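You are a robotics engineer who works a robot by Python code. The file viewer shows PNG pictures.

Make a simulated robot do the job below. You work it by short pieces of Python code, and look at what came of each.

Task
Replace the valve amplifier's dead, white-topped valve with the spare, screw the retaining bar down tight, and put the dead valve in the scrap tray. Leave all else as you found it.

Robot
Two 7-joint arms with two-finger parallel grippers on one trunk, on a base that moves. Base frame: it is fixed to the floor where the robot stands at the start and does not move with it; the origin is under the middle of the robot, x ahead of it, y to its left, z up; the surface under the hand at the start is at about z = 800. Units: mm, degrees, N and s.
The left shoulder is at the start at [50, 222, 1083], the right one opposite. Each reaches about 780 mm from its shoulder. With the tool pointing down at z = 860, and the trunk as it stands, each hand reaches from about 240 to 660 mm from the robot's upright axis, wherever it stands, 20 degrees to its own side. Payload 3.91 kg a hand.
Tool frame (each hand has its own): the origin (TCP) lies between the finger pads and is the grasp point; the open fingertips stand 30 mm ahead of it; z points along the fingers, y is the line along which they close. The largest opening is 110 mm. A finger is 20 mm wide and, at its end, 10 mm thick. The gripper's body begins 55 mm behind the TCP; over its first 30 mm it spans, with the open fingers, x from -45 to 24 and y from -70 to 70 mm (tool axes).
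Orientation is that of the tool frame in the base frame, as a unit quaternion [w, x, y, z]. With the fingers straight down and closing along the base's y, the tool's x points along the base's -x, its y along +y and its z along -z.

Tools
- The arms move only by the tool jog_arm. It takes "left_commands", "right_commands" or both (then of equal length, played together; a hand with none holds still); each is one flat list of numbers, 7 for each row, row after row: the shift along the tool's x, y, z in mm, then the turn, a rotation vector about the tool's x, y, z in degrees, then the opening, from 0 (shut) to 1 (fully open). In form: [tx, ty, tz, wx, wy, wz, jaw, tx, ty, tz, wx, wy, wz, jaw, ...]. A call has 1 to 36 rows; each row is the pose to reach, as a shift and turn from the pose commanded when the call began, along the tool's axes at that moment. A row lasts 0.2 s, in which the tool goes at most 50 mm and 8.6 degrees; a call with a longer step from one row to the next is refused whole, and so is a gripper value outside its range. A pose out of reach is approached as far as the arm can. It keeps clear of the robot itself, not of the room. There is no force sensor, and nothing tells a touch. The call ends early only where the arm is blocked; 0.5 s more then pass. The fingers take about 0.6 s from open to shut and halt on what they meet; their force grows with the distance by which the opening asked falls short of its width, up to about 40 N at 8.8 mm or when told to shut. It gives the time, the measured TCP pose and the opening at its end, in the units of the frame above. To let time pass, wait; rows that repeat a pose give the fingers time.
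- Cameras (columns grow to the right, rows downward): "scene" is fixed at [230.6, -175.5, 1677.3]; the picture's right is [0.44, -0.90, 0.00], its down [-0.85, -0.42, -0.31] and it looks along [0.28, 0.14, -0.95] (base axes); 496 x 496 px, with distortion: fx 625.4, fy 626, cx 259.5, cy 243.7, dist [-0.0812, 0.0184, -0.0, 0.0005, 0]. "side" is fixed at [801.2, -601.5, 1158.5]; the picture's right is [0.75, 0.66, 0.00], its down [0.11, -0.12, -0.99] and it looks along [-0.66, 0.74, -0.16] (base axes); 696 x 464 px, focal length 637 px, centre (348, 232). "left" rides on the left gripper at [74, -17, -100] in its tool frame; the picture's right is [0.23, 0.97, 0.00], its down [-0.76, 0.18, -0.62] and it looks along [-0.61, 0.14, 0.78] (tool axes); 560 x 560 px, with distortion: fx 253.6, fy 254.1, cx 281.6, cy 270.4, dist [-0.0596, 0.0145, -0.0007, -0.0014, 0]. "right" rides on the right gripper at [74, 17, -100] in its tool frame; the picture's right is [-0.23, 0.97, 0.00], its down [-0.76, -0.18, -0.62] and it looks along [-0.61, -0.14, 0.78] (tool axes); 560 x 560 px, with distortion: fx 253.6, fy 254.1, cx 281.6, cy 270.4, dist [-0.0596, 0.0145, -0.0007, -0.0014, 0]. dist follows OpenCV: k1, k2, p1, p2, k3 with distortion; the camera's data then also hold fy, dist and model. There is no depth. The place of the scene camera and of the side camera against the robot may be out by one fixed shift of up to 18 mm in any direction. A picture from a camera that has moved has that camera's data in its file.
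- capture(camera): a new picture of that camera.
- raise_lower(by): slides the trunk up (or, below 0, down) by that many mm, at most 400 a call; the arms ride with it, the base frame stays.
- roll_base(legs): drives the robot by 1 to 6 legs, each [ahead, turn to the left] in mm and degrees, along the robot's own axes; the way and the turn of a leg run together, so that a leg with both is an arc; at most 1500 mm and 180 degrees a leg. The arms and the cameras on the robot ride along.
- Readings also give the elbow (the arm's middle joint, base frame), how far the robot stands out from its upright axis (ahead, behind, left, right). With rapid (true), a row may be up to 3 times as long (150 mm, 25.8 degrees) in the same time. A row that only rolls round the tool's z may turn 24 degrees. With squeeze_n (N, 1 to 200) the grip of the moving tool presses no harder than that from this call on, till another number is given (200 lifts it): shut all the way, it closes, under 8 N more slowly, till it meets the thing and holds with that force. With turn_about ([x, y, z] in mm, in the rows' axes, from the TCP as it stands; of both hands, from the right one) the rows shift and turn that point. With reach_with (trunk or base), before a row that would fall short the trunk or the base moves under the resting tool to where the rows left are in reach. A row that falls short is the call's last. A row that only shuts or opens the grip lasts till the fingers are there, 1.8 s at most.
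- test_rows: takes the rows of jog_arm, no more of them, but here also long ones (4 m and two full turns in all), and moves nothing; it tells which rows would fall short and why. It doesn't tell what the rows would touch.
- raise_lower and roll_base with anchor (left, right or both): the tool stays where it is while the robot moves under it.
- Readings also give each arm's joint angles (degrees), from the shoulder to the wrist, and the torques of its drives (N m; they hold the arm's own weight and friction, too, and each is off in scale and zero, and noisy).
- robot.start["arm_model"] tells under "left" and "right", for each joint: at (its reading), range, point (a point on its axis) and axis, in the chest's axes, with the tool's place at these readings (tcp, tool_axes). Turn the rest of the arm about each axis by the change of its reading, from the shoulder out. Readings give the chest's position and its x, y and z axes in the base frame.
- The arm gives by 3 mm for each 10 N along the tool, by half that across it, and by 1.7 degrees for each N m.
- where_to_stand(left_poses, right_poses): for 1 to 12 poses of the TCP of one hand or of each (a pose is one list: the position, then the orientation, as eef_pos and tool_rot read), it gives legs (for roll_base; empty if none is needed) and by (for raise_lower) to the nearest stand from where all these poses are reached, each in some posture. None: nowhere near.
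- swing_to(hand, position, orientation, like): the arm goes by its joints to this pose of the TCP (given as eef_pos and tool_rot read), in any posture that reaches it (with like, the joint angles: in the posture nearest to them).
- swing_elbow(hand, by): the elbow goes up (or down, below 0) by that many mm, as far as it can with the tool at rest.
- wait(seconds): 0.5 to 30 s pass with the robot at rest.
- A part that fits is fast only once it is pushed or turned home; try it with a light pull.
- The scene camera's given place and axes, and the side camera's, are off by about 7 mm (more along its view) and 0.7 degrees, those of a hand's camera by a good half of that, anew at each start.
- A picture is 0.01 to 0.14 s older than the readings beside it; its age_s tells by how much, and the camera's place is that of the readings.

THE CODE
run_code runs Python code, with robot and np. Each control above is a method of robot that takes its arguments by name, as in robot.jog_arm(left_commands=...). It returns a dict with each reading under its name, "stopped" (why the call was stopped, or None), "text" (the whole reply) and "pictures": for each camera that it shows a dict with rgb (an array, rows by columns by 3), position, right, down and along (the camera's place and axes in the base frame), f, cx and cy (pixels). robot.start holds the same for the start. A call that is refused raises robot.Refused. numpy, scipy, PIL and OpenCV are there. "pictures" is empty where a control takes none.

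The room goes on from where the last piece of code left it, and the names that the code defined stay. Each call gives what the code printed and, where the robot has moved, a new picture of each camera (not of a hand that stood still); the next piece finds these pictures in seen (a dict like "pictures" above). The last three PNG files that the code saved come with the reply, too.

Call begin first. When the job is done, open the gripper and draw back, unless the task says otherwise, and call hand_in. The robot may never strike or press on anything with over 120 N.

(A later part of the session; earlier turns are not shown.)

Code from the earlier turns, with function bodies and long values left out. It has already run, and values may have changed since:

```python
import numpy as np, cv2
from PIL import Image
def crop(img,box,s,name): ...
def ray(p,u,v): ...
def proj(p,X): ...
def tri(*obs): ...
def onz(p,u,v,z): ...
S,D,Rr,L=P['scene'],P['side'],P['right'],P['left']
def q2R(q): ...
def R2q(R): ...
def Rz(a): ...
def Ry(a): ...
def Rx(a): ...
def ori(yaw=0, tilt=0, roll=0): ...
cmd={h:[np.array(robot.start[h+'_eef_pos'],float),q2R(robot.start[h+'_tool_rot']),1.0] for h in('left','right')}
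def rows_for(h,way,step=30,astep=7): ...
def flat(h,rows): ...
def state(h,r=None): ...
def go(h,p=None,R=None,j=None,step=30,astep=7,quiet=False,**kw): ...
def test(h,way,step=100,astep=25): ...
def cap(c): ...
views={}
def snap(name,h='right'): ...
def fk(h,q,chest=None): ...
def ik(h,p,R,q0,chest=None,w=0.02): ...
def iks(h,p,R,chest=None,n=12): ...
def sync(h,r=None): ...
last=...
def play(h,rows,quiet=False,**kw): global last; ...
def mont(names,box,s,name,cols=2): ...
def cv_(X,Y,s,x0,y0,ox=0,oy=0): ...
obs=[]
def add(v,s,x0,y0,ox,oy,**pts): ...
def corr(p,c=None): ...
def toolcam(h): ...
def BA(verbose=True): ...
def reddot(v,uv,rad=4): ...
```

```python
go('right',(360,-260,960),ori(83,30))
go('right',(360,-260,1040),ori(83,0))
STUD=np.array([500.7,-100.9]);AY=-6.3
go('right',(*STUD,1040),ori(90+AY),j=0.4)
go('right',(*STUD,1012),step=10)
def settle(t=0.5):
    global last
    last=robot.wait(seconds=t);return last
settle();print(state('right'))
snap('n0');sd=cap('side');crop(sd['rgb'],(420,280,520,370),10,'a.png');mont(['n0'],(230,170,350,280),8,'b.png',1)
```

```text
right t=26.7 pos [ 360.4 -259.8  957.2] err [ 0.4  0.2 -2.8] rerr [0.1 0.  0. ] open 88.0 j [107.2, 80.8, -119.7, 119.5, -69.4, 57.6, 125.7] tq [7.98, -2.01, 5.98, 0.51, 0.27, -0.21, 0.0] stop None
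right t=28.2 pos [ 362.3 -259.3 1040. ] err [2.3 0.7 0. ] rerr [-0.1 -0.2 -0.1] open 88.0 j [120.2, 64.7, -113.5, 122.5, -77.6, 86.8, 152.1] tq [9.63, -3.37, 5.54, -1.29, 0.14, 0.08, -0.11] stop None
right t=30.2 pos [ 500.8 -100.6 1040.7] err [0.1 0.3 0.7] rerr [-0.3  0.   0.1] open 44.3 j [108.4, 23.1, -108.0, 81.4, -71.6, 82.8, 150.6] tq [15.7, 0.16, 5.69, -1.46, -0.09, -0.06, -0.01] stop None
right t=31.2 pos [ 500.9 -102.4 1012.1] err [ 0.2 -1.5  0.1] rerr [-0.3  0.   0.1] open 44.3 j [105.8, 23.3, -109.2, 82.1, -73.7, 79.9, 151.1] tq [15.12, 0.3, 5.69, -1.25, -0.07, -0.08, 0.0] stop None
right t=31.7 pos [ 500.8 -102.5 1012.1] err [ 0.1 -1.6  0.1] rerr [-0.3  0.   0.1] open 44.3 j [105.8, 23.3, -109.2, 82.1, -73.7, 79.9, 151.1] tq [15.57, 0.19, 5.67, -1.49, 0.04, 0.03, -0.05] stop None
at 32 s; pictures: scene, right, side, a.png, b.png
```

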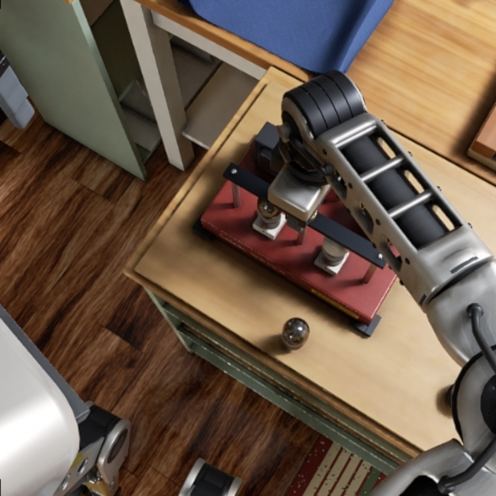

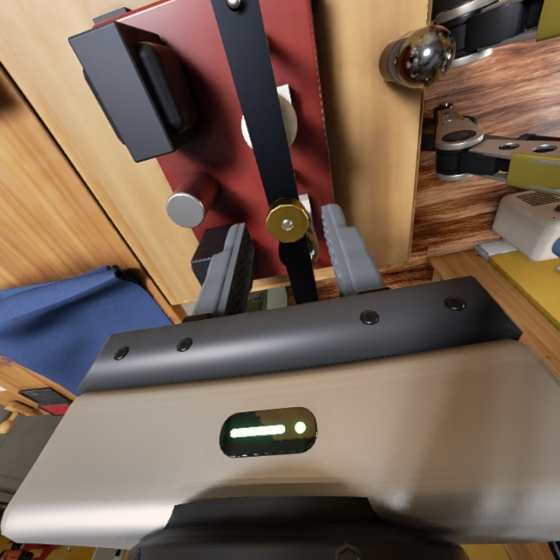

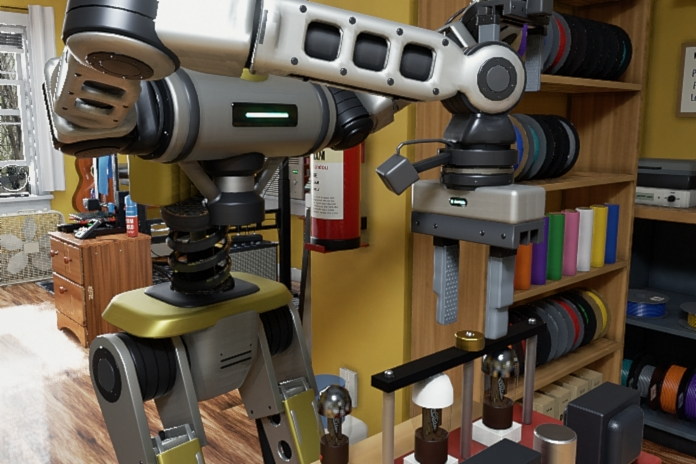

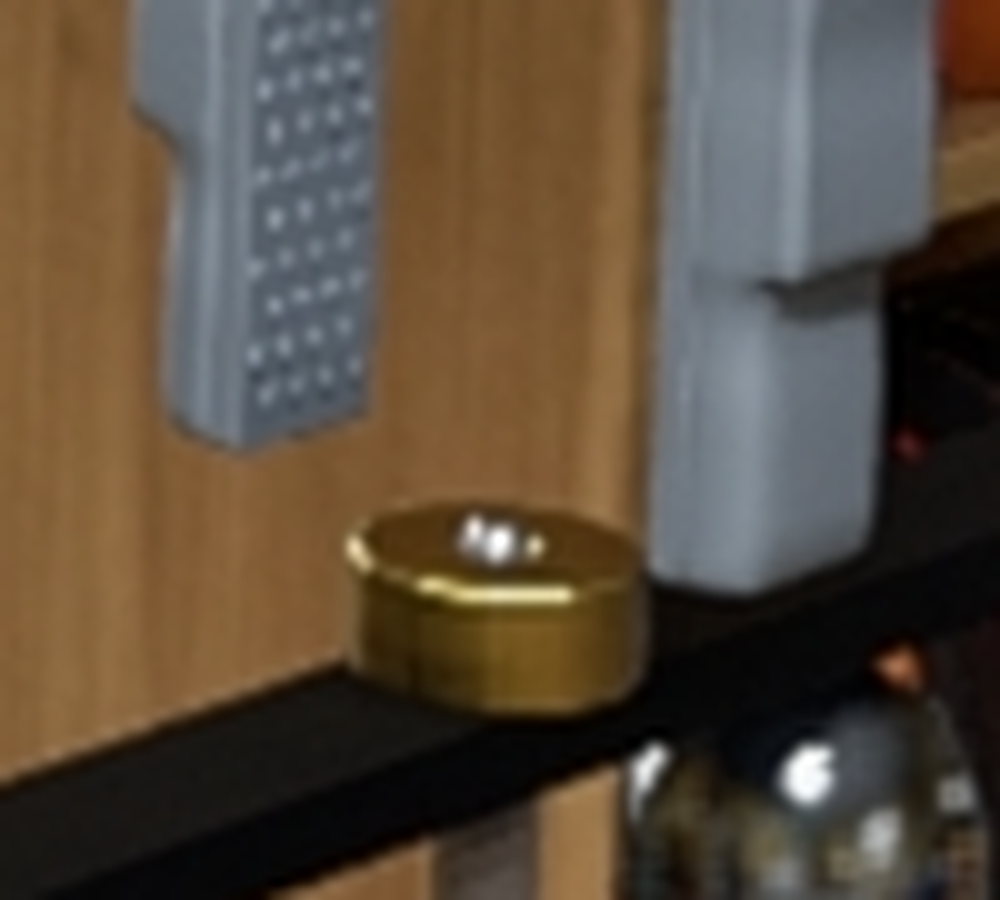

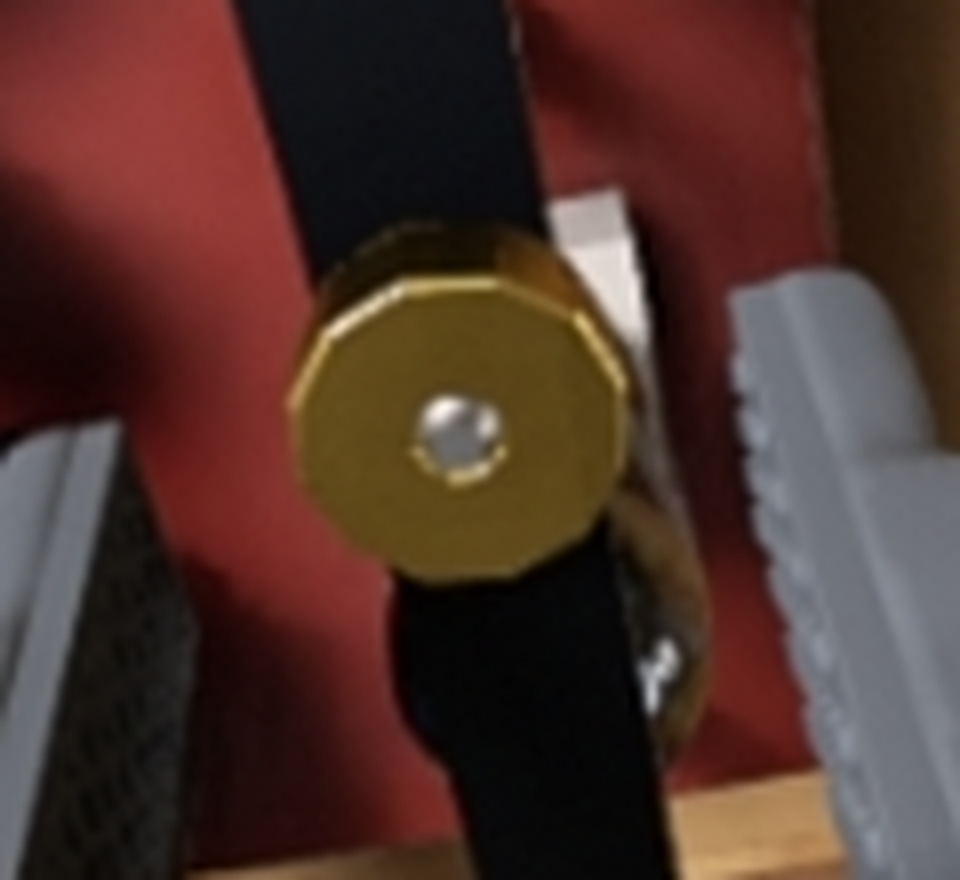

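```python
p=corr(views['n0']);print(views['n0']['position'],views['n0']['tp'])
c=onz(p,*cv_(459,432,8,230,170),977);print(c)
for X in[(403,277),(500,277),(585,313),(630,385),(288,405),(322,333),(430,585),(515,578)]:
    d=onz(p,*cv_(*X,8,230,170),976.5)-c;print(np.hypot(*d[:2]).round(1),(np.degrees(np.arctan2(d[1],d[0]))%30).round(1))
print(last['text'])
```

```text
[ 475.7 -172.5 1112.8] [ 500.8 -102.5 1012.1]
[ 500.  -101.9  977. ]
13.4 29.6
13.0 27.9
13.6 27.1
13.7 27.1
13.5 1.7
13.2 3.0
14.5 2.0
14.5 0.0
clock: 31.7
left_eef_pos: [379.5, 190.9, 1242.3]
left_tool_rot: [0.0, -0.001, 1.0, 0.0]
left_opening: 110.2
left_joint angles: [133.0, 43.0, -97.1, 97.4, -55.4, 107.6, -122.0]
left_joint torques: [9.85, -2.45, 4.56, -3.14, 0.05, 0.08, 0.09]
left_elbow: [223.2, 412.4, 1333.9]
right_eef_pos: [500.8, -102.5, 1012.1]
right_tool_rot: [-0.002, -0.668, 0.744, -0.002]
right_opening: 44.3
right_joint angles: [105.8, 23.3, -109.2, 82.1, -73.7, 79.9, 151.1]
right_joint torques: [15.57, 0.19, 5.67, -1.49, 0.04, 0.03, -0.05]
right_elbow: [321.0, -321.7, 1246.5]
trunk travel left (down, up): [-421.0, 62.0]
robot x, y, heading: [0.3, 0.1, 0.0]
stands out: [559.0, 293.0, 476.0, 393.0]
chest position: [1.0, -0.3, 1178.3]
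chest axes: [[1.0, 0.0, 0.0], [0.0, 1.0, 0.0], [0.0, 0.0, 1.0]]
at 32 s; pictures: none, as the robot has not moved
```

```python
STUD=np.array([500.3,-101.0])
go('right',(*STUD,1012),ori(75),j=0.4,quiet=True)
go('right',(*STUD,996.8),step=6)
s0_=cap('side')['rgb']
go('right',j=0.0,squeeze_n=40)
snap('n1');s1_=cap('side')['rgb']
def turn(h,yaw0,yaw1,z0,z1,xy,dstep=12,**kw):
    n=int(np.ceil(abs(yaw1-yaw0)/dstep));j=cmd[h][2]
    rows=[(np.array([*xy,z0+(z1-z0)*i/n]),ori(yaw0+(yaw1-yaw0)*i/n),j) for i in range(1,n+1)]
    return play(h,rows,**kw)
turn('right',75,165,996.8,997.3,STUD,dstep=6)
snap('n2');s2_=cap('side')['rgb']
def strip(imgs,box,s,name):
    Image.fromarray(np.hstack([np.array(Image.fromarray(i).crop(box).resize((int((box[2]-box[0])*s),int((box[3]-box[1])*s)),Image.LANCZOS)) for i in imgs])).save(name)
strip([s0_,s1_,s2_],(430,290,510,370),6,'a.png');mont(['n1','n2'],(230,170,350,280),6,'b.png',2)
```

```text
right t=33.4 pos [ 500.4 -100.6  996.8] err [0.1 0.4 0. ] rerr [-0.2  0.   0. ] open 44.3 j [104.8, 23.1, -110.5, 82.6, -74.4, 78.0, 160.2] tq [15.38, -0.12, 5.74, -1.24, -0.01, -0.03, -0.06] stop None
right t=33.9 pos [ 500.7 -100.7  996.7] err [ 0.4  0.3 -0.1] rerr [-0.3 -0.   0. ] open 25.3 j [104.8, 23.1, -110.5, 82.6, -74.5, 77.9, 160.2] tq [15.32, -0.3, 5.71, -1.16, 0.09, 0.03, -0.02] stop None
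right t=37.3 pos [ 500.7 -100.7  996.9] err [ 0.4  0.3 -0.4] rerr [ 0.1 -0.1 -0.1] open 25.3 j [100.6, 24.5, -104.5, 82.8, -79.2, 81.2, 71.2] tq [14.93, 0.29, 6.2, -1.08, -0.07, 0.03, -0.12] stop None
at 37 s; pictures: scene, right, side, a.png, b.png
```

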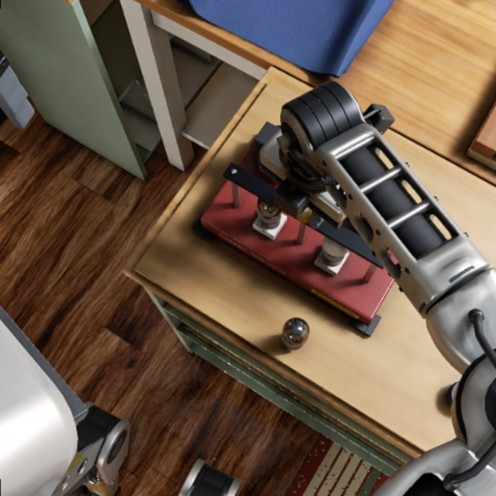

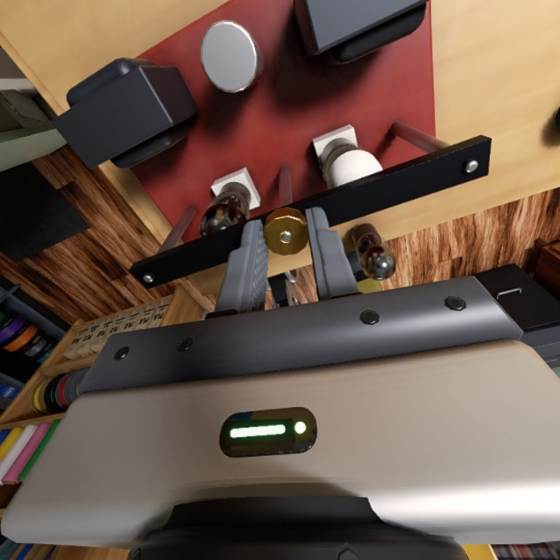

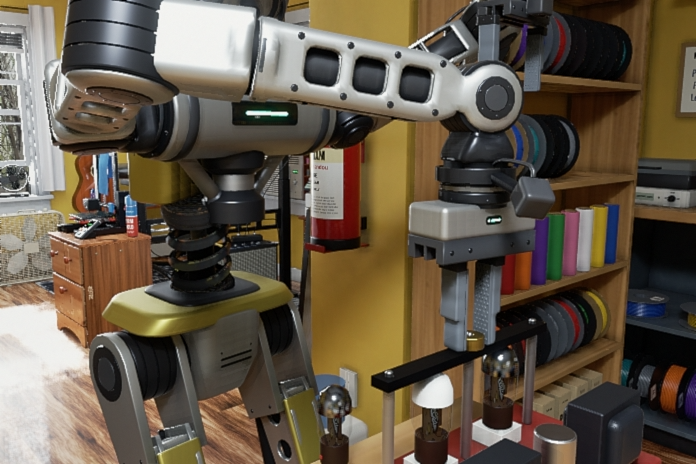

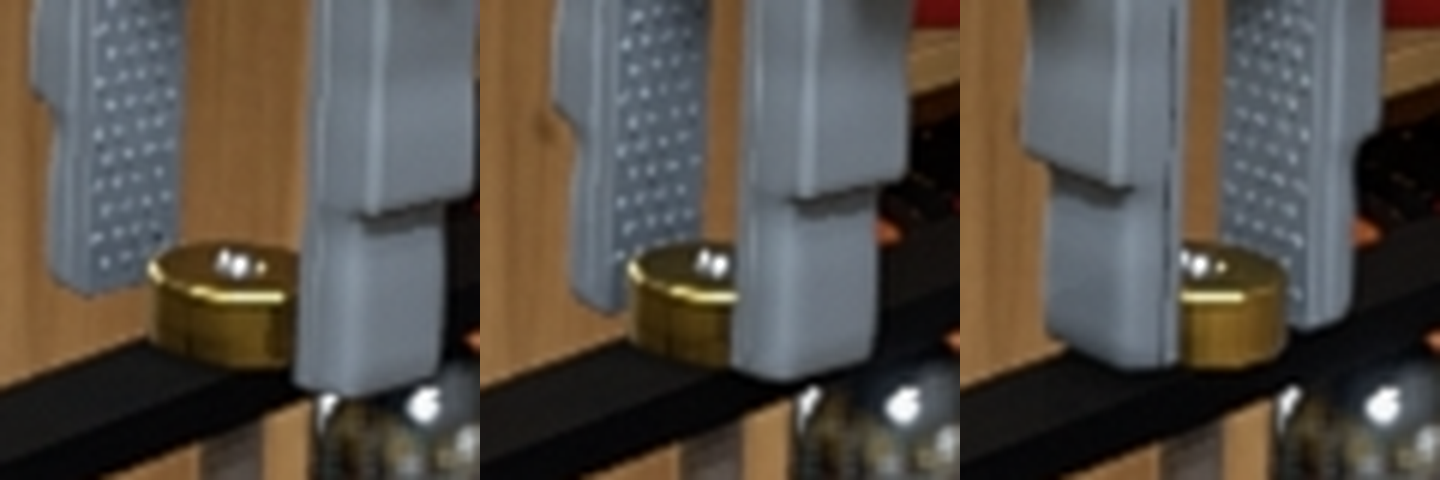

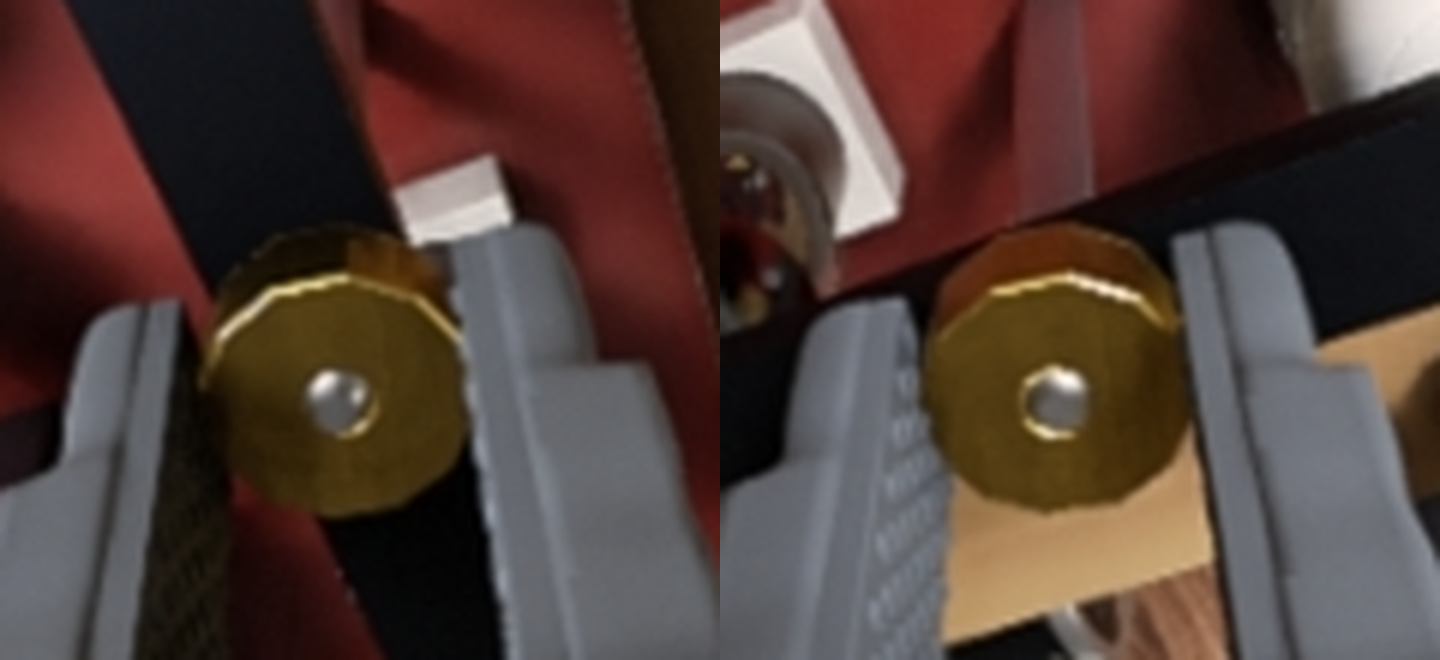

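```python
turn('right',165,375,997.3,998.3,STUD,dstep=10)
snap('n3');s3_=cap('side')['rgb']
strip([s0_,s3_],(430,290,510,370),9,'a.png');mont(['n2','n3'],(230,170,350,280),6,'b.png',2)
```

```text
right t=41.8 pos [ 500.2 -101.   998.2] err [-0.1  0.  -0.1] rerr [-0.3  0.2  0.2] open 25.3 j [94.9, 25.2, -95.8, 82.5, -85.1, 87.0, -138.2] tq [16.24, -0.11, 7.15, -0.52, 0.13, 0.01, -0.1] stop None
at 42 s; pictures: scene, right, side, a.png, b.png
```

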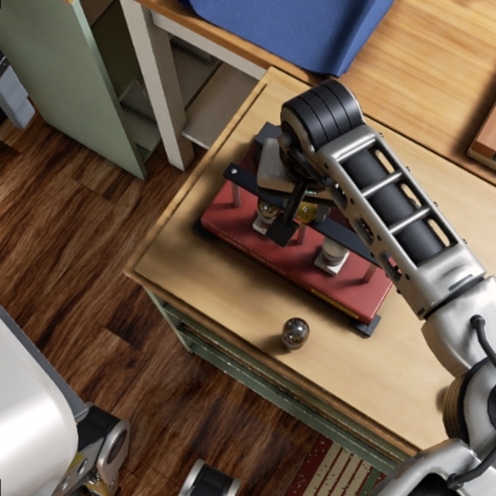

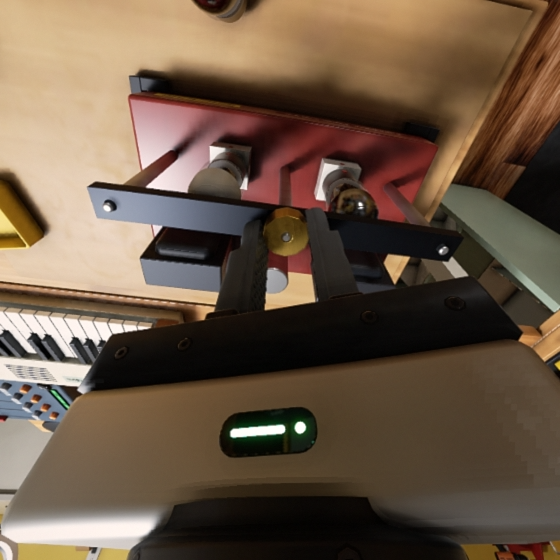

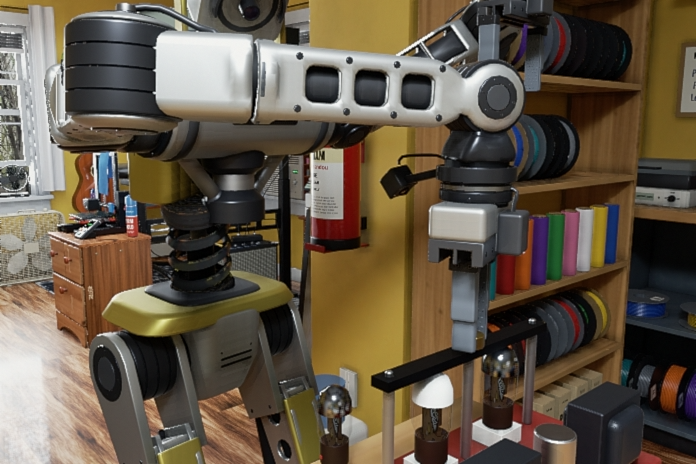

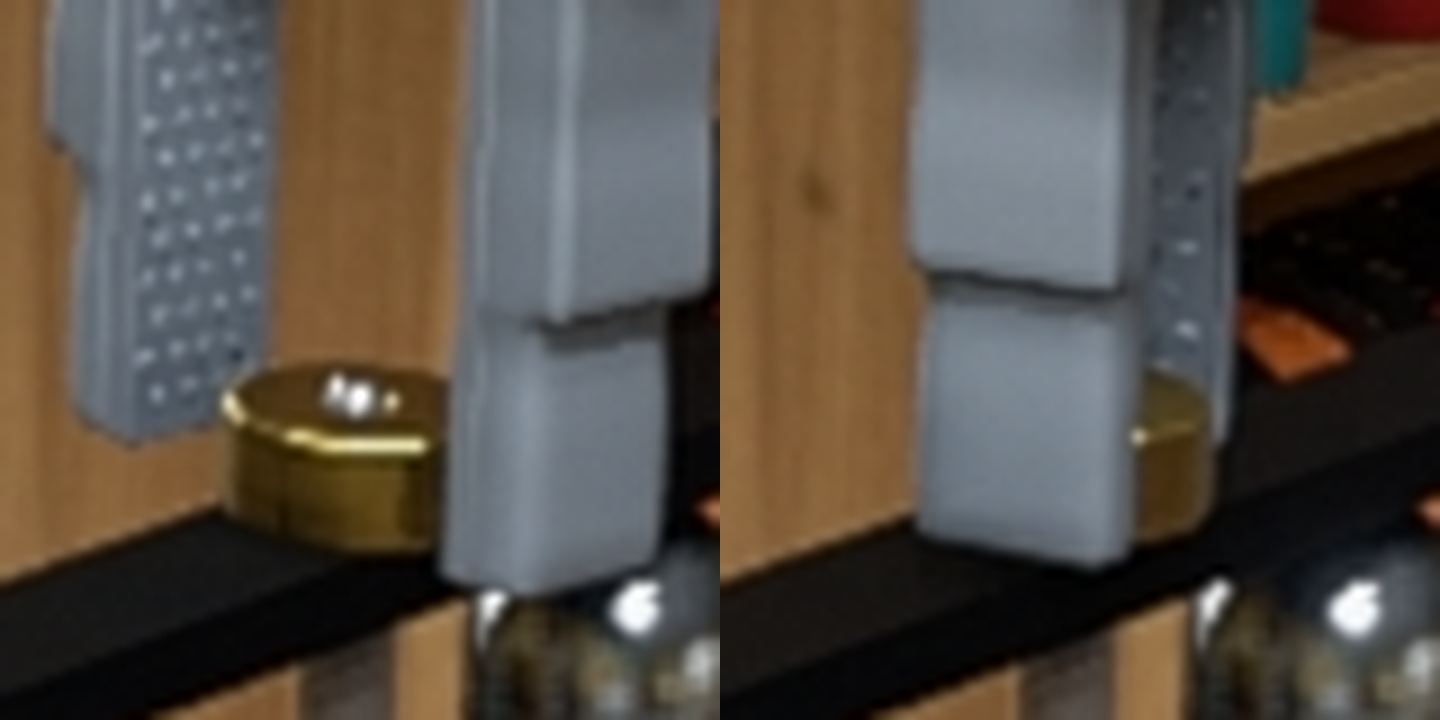

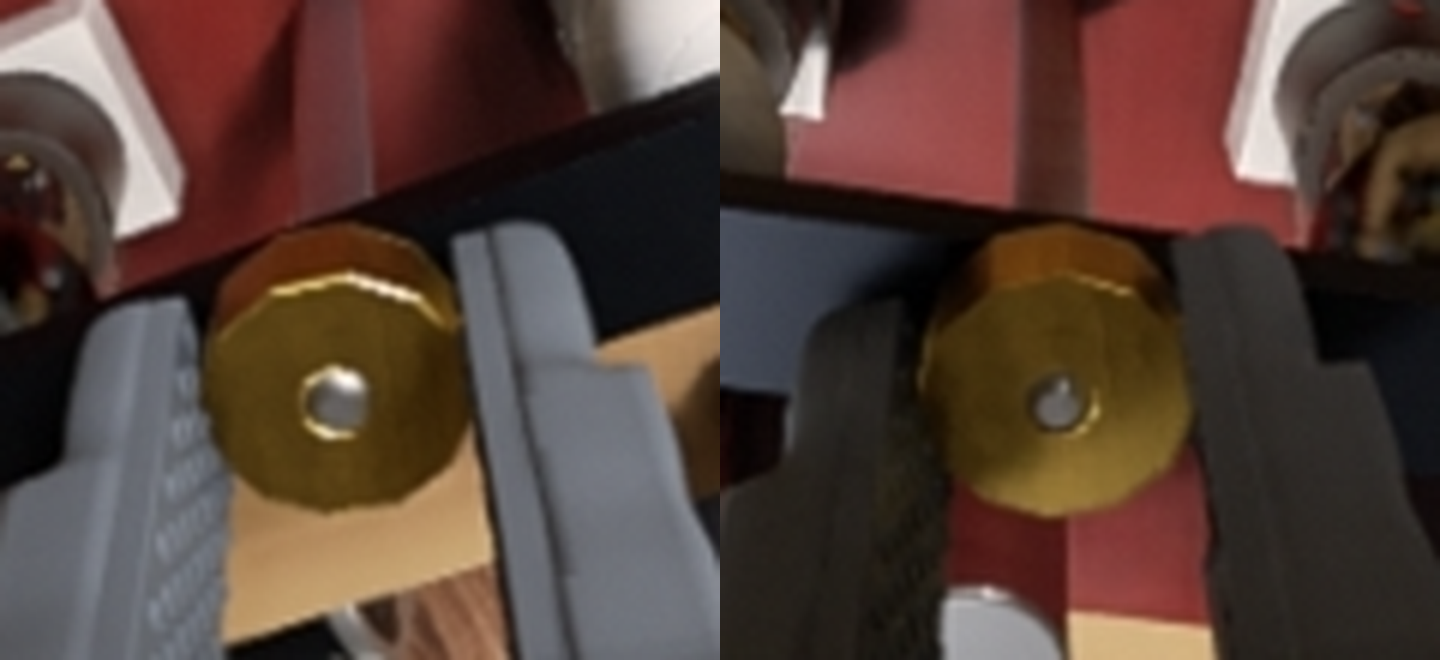

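```python
go('right',j=0.4,quiet=True)
turn('right',375,75,998.3,998.0,STUD,dstep=20)
s4_=cap('side')['rgb'];snap('n4')
strip([s0_,s4_],(430,290,510,370),9,'a.png')
def shift(a,b,box):
    A=cv2.cvtColor(a,cv2.COLOR_RGB2GRAY).astype(np.float32);B=cv2.cvtColor(b,cv2.COLOR_RGB2GRAY).astype(np.float32)
    x0,y0,x1,y1=box;s=8
    T=cv2.resize(A[y0:y1,x0:x1],None,fx=s,fy=s,interpolation=cv2.INTER_CUBIC)
    W=cv2.resize(B[y0-16:y1+4,x0-3:x1+3],None,fx=s,fy=s,interpolation=cv2.INTER_CUBIC)
    m=cv2.matchTemplate(W,T,cv2.TM_CCOEFF_NORMED);_,mx,_,loc=cv2.minMaxLoc(m)
    return loc[0]/s-3,loc[1]/s-16,round(mx,2)
print(shift(s0_,s4_,(456,336,477,349)))
```

```text
right t=46.0 pos [ 501.3 -101.7  998.6] err [ 1.  -0.7  0.6] rerr [-0.1  0.2 -0.4] open 44.2 j [105.0, 23.0, -111.1, 82.4, -73.9, 77.5, 160.4] tq [14.77, -0.5, 5.83, -1.71, 0.13, 0.1, -0.06] stop None
(-0.125, -0.875, 0.98)
at 46 s; pictures: scene, right, side, a.png
```

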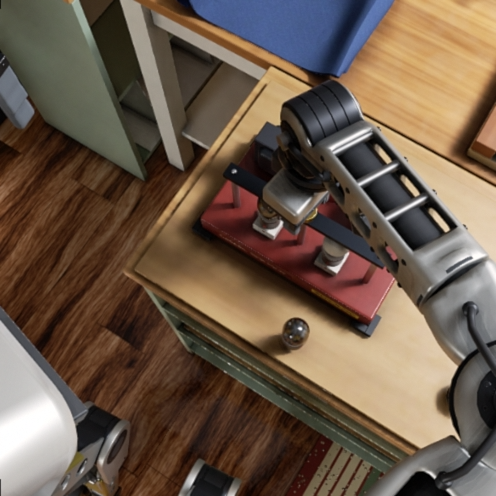

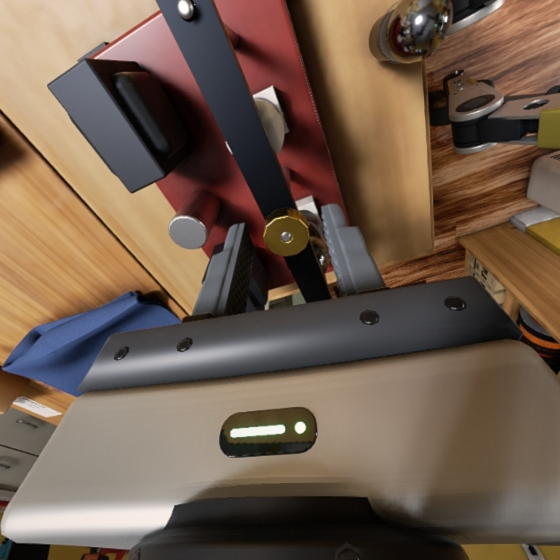

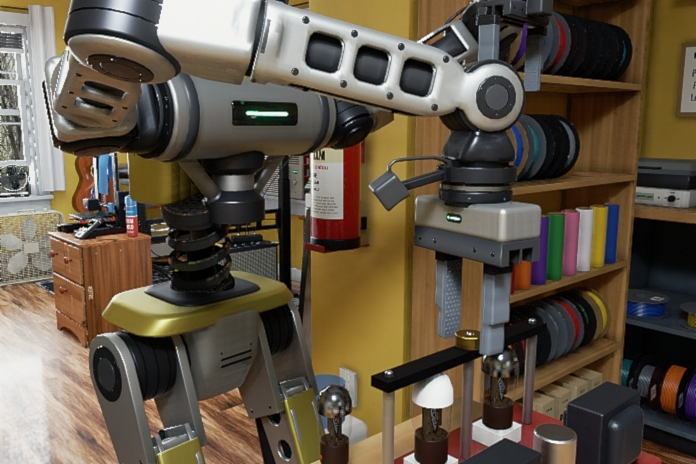

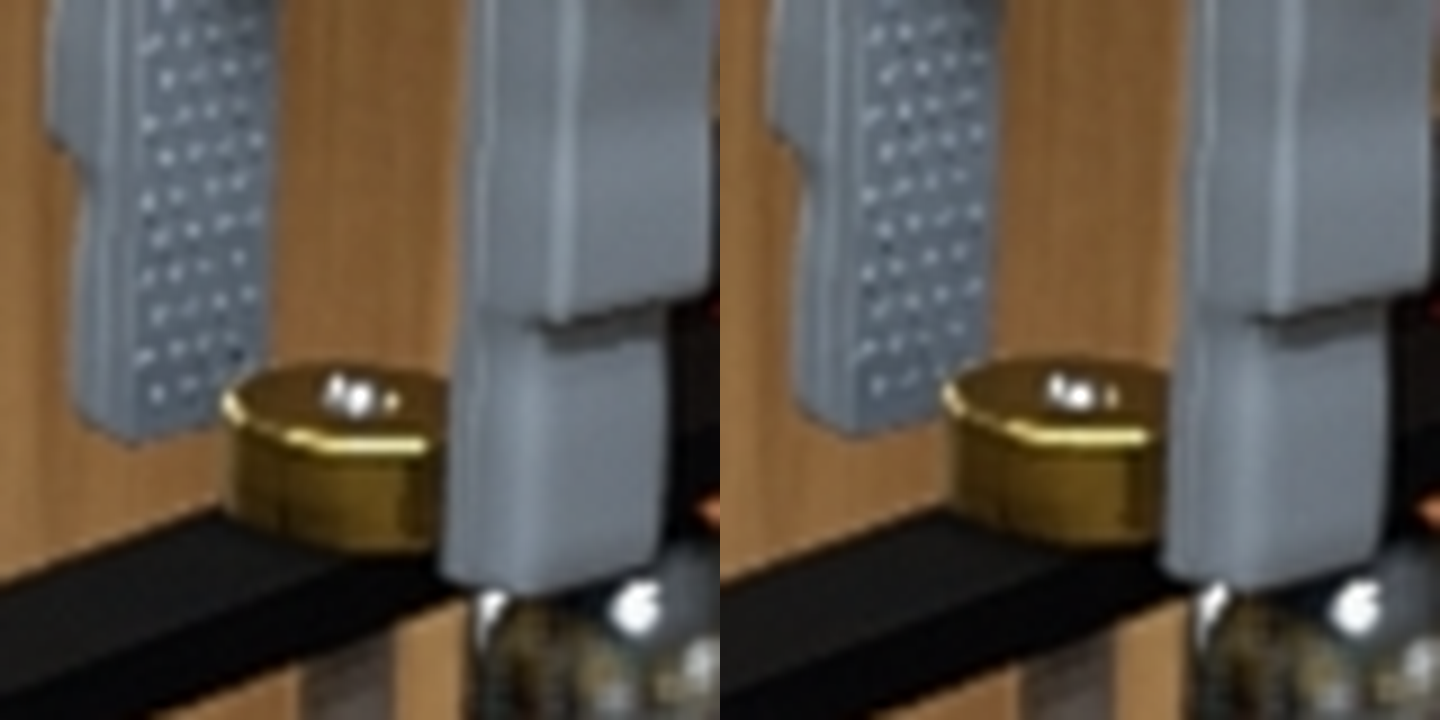

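```python
ZN=996.8;rise=0.83;nst=1
def unscrew_stroke():
    global rise,nst
    go('right',(*STUD,ZN+rise),ori(75),quiet=True)
    r=go('right',j=0.0,squeeze_n=25,quiet=True);w=r['right_opening']
    r=turn('right',75,375,ZN+rise,ZN+rise+1.3,STUD,dstep=15,quiet=True);w2=r['right_opening'];ez=r['right_eef_pos'][2]-cmd['right'][0][2]
    go('right',j=0.4,quiet=True)
    turn('right',375,75,ZN+rise+1.3,ZN+rise+0.83,STUD,dstep=20,quiet=True)
    im=cap('side')['rgb'];sh=shift(s0_,im,(456,336,477,349));nst+=1
    rise=-sh[1]*0.98
    print(nst,w,w2,round(ez,1),sh,last['clock']);return im
ims=[unscrew_stroke() for i in range(4)]
strip(ims,(445,310,495,365),7,'a.png')
```

```text
2 25.3 25.3 -0.4 (0.0, -1.75, 0.94) 57.1
3 25.6 25.1 0.3 (0.25, -2.5, 0.94) 67.0
4 25.4 25.4 -0.5 (0.5, -3.25, 0.94) 76.9
5 25.2 25.2 0.0 (0.5, -4.125, 0.94) 87.0
at 87 s; pictures: scene, side, a.png
```

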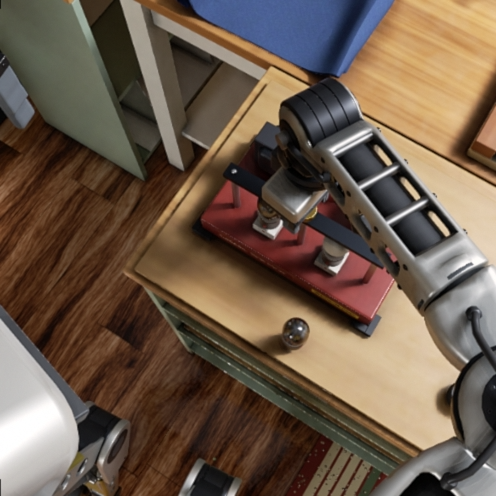

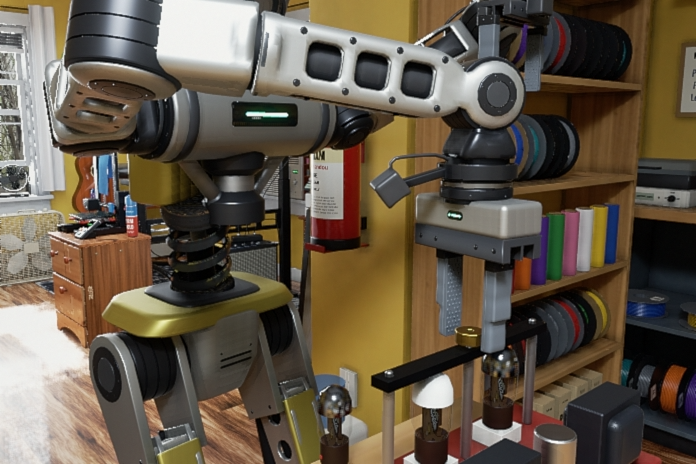

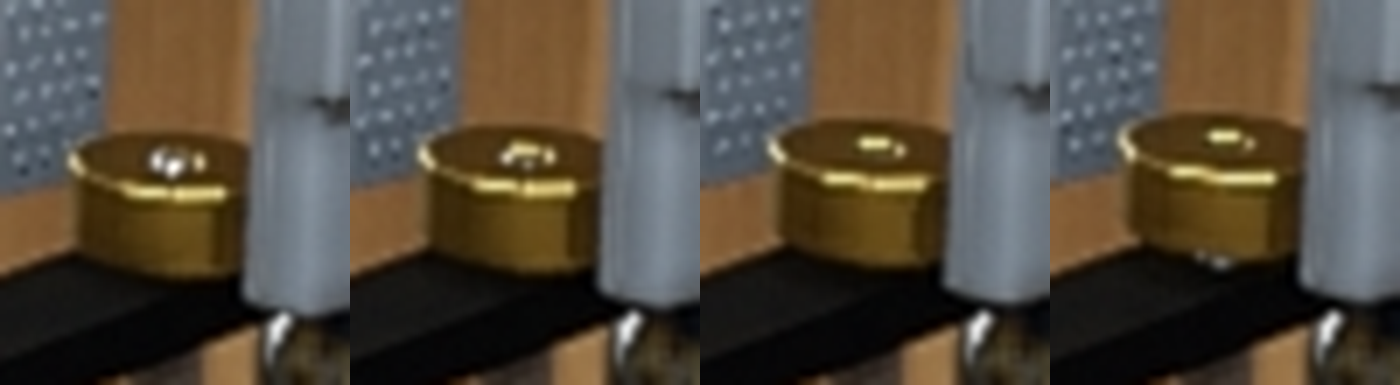

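```python
ims=[]
for i in range(4):
    r0=rise;ims.append(unscrew_stroke())
    if rise-r0<0.45:break
strip(ims,(445,310,495,365),7,'a.png')
snap('n5');mont(['n4','n5'],(230,170,350,280),6,'b.png',2)
```

```text
6 25.6 25.6 -1.1 (0.125, -4.0, 0.95) 97.0
at 97 s; pictures: scene, side, a.png, b.png
```

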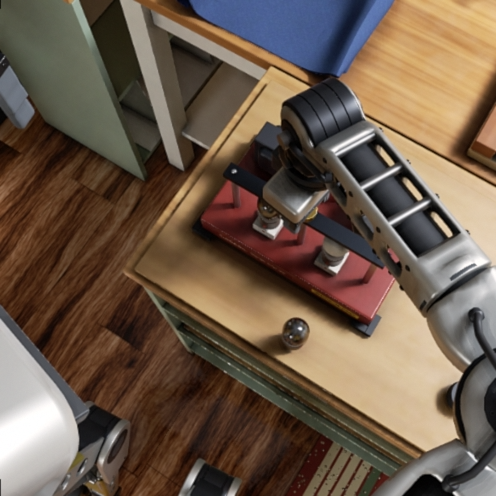

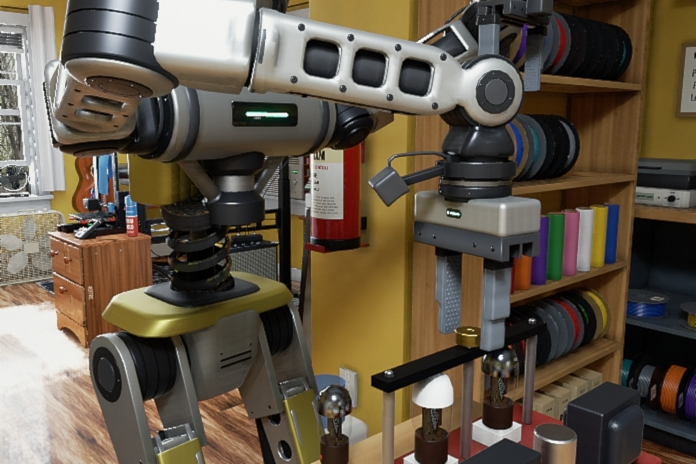

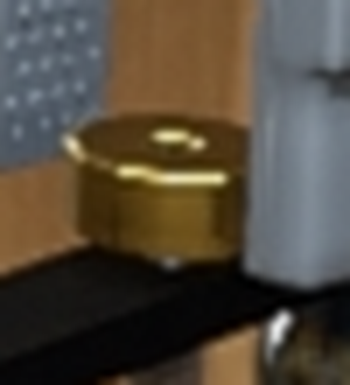

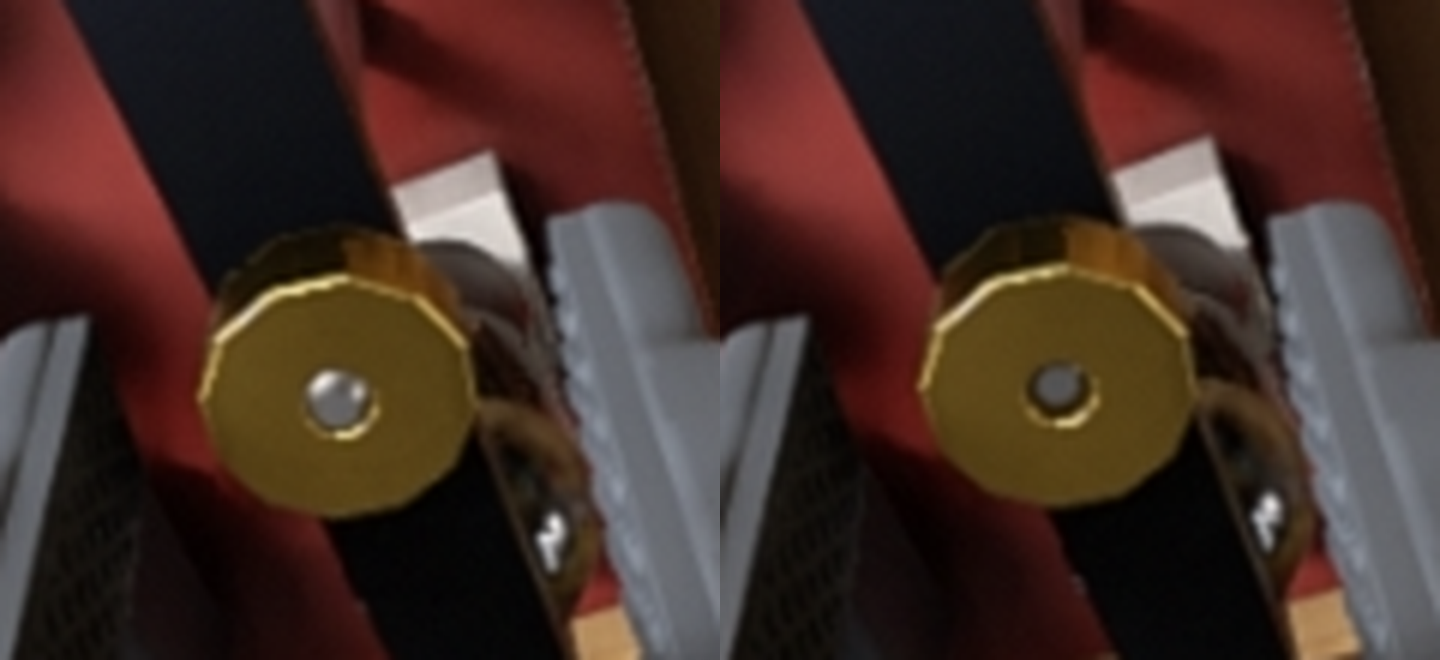

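```python
go('right',(*STUD,ZN+4.0),ori(75),quiet=True)
go('right',j=0.0,squeeze_n=20);snap('n6');a=cap('side')['rgb']
go('right',(*STUD,ZN+7.0),step=1.5);snap('n7');b=cap('side')['rgb']
strip([a,b],(445,310,495,365),10,'a.png');mont(['n6','n7'],(230,170,350,280),6,'b.png',2)
```

```text
right t=98.7 pos [ 500.7 -101.7  999.8] err [ 0.4 -0.7 -1. ] rerr [ 0.1 -0.1  0.1] open 25.6 j [102.2, 24.2, -106.0, 82.7, -77.5, 80.6, 160.9] tq [15.3, -0.18, 5.91, -1.27, 0.05, 0.02, -0.07] stop None
right t=99.6 pos [ 500.2 -101.6 1003.6] err [-0.1 -0.6 -0.2] rerr [ 0.1 -0.1  0.1] open 25.6 j [102.5, 24.2, -105.9, 82.7, -77.3, 80.9, 160.9] tq [15.94, 0.22, 6.17, -1.21, 0.1, 0.12, -0.04] stop None
at 100 s; pictures: scene, right, side, a.png, b.png
```

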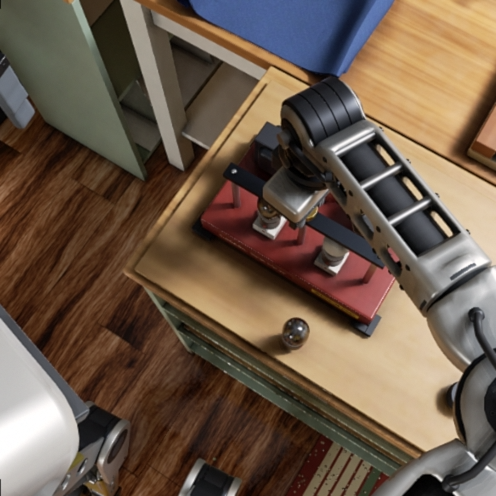

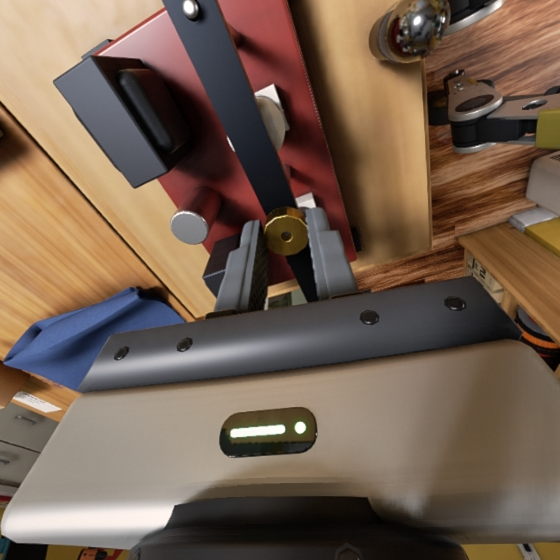

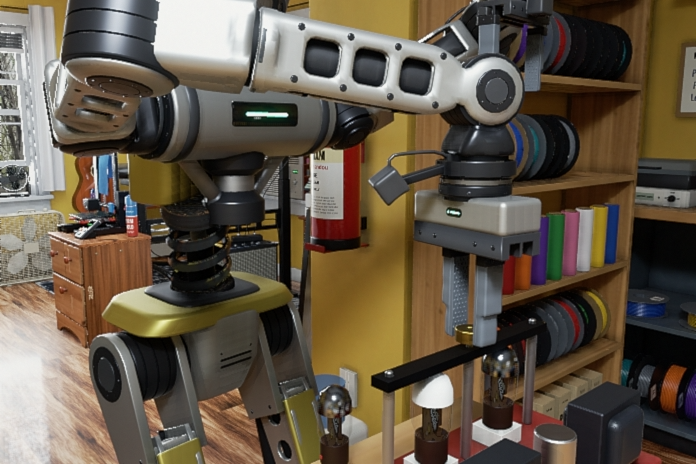

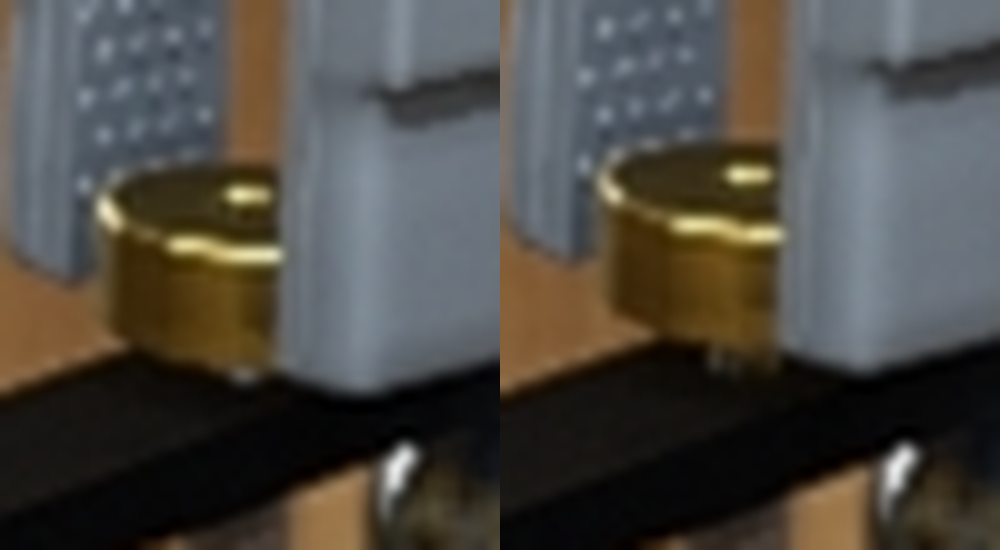

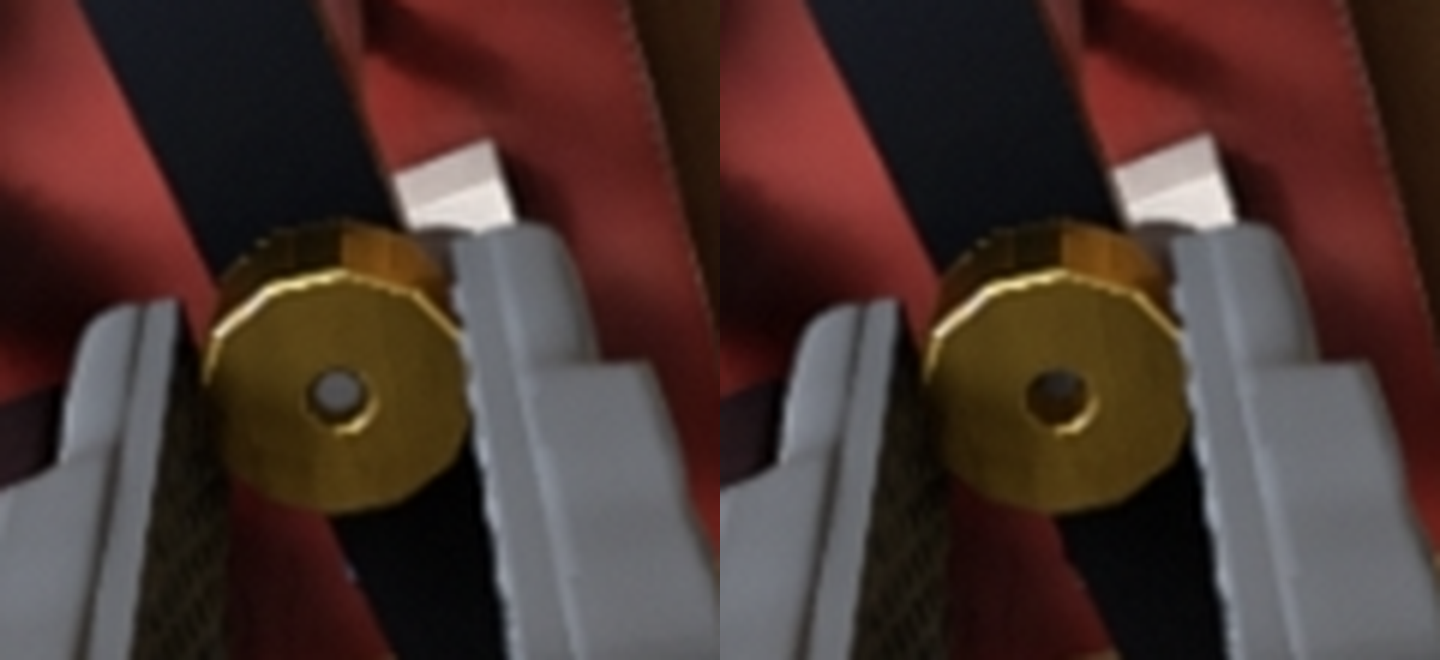

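```python
go('right',(*STUD,1020),step=4,quiet=True);snap('n8');nutside=cap('side')['rgb']
go('right',(*STUD,1050),quiet=True)
go('right',(420,-310,1050),quiet=True)
go('right',(420,-310,1000),ori(345-360+90),quiet=True);snap('t0')
go('right',(420,-310,900));snap('t1')
strip([nutside],(440,290,500,365),10,'a.png')
```

```text
right t=106.6 pos [ 419.8 -311.9  898.3] err [-0.2 -1.9 -1.7] rerr [-0.1  0.1  0.1] open 0.0 j [94.2, 62.2, -113.3, 103.8, -92.8, 70.6, 146.5] tq [10.53, -0.32, 5.77, -0.07, -0.07, -0.06, -0.02] stop None
at 107 s; pictures: scene, right, side, a.png
```

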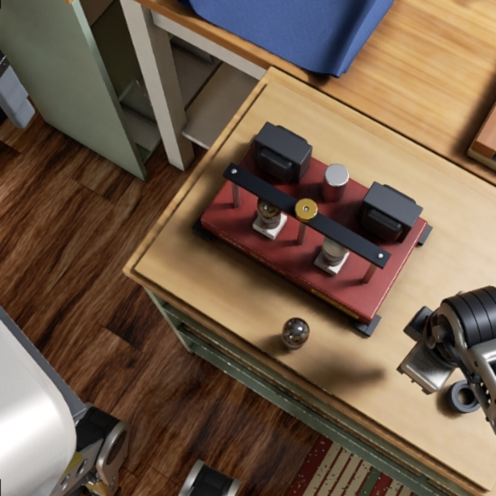

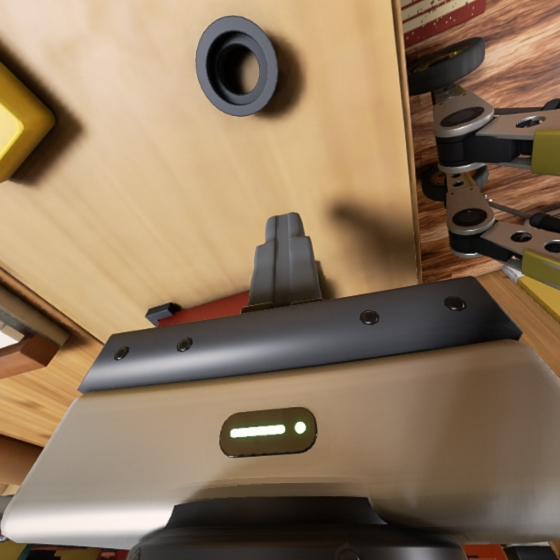

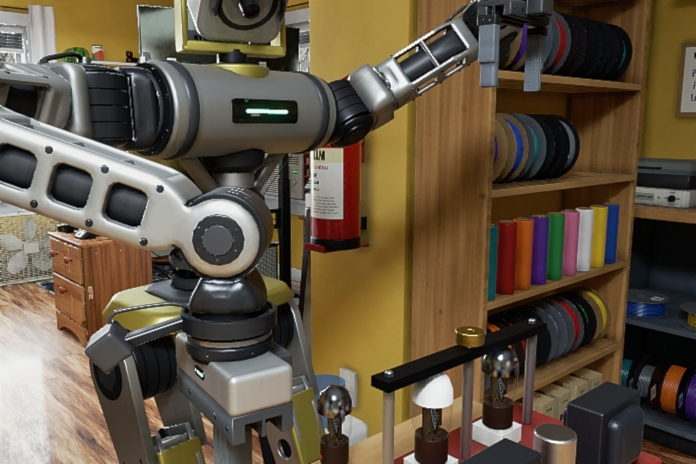

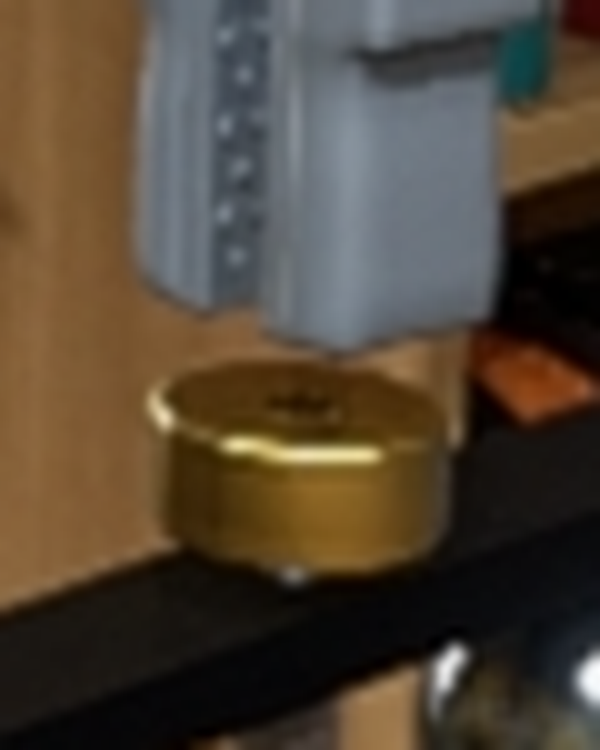

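```python
im=seen['side']['rgb'];print(shift(s0_,im,(456,336,477,349)),shift(D['rgb'],im,(372,366,400,392)),shift(D['rgb'],im,(475,400,522,445)))
go('right',(420,-310,1050),j=0.4,quiet=True)
go('right',(*STUD,1050),quiet=True)
go('right',(*STUD,1015),quiet=True,step=12)
go('right',(*STUD,ZN+3.5),step=5);snap('n9');a=cap('side')['rgb']
strip([D['rgb'],im,a],(440,305,500,365),8,'a.png');mont(['n5','n9'],(230,170,350,280),6,'b.png',2)
```

```text
(0.75, -4.0, 0.91) (0.0, 0.0, 1.0) (0.0, 0.0, 1.0)
right t=112.1 pos [ 499.5 -101.2 1000.8] err [-0.8 -0.2  0.5] rerr [-0.1  0.2  0.1] open 43.7 j [102.1, 24.1, -105.3, 82.3, -77.4, 81.7, 160.7] tq [15.49, -0.57, 5.92, -0.88, -0.05, -0.08, 0.0] stop None
at 112 s; pictures: scene, right, side, a.png, b.png
```

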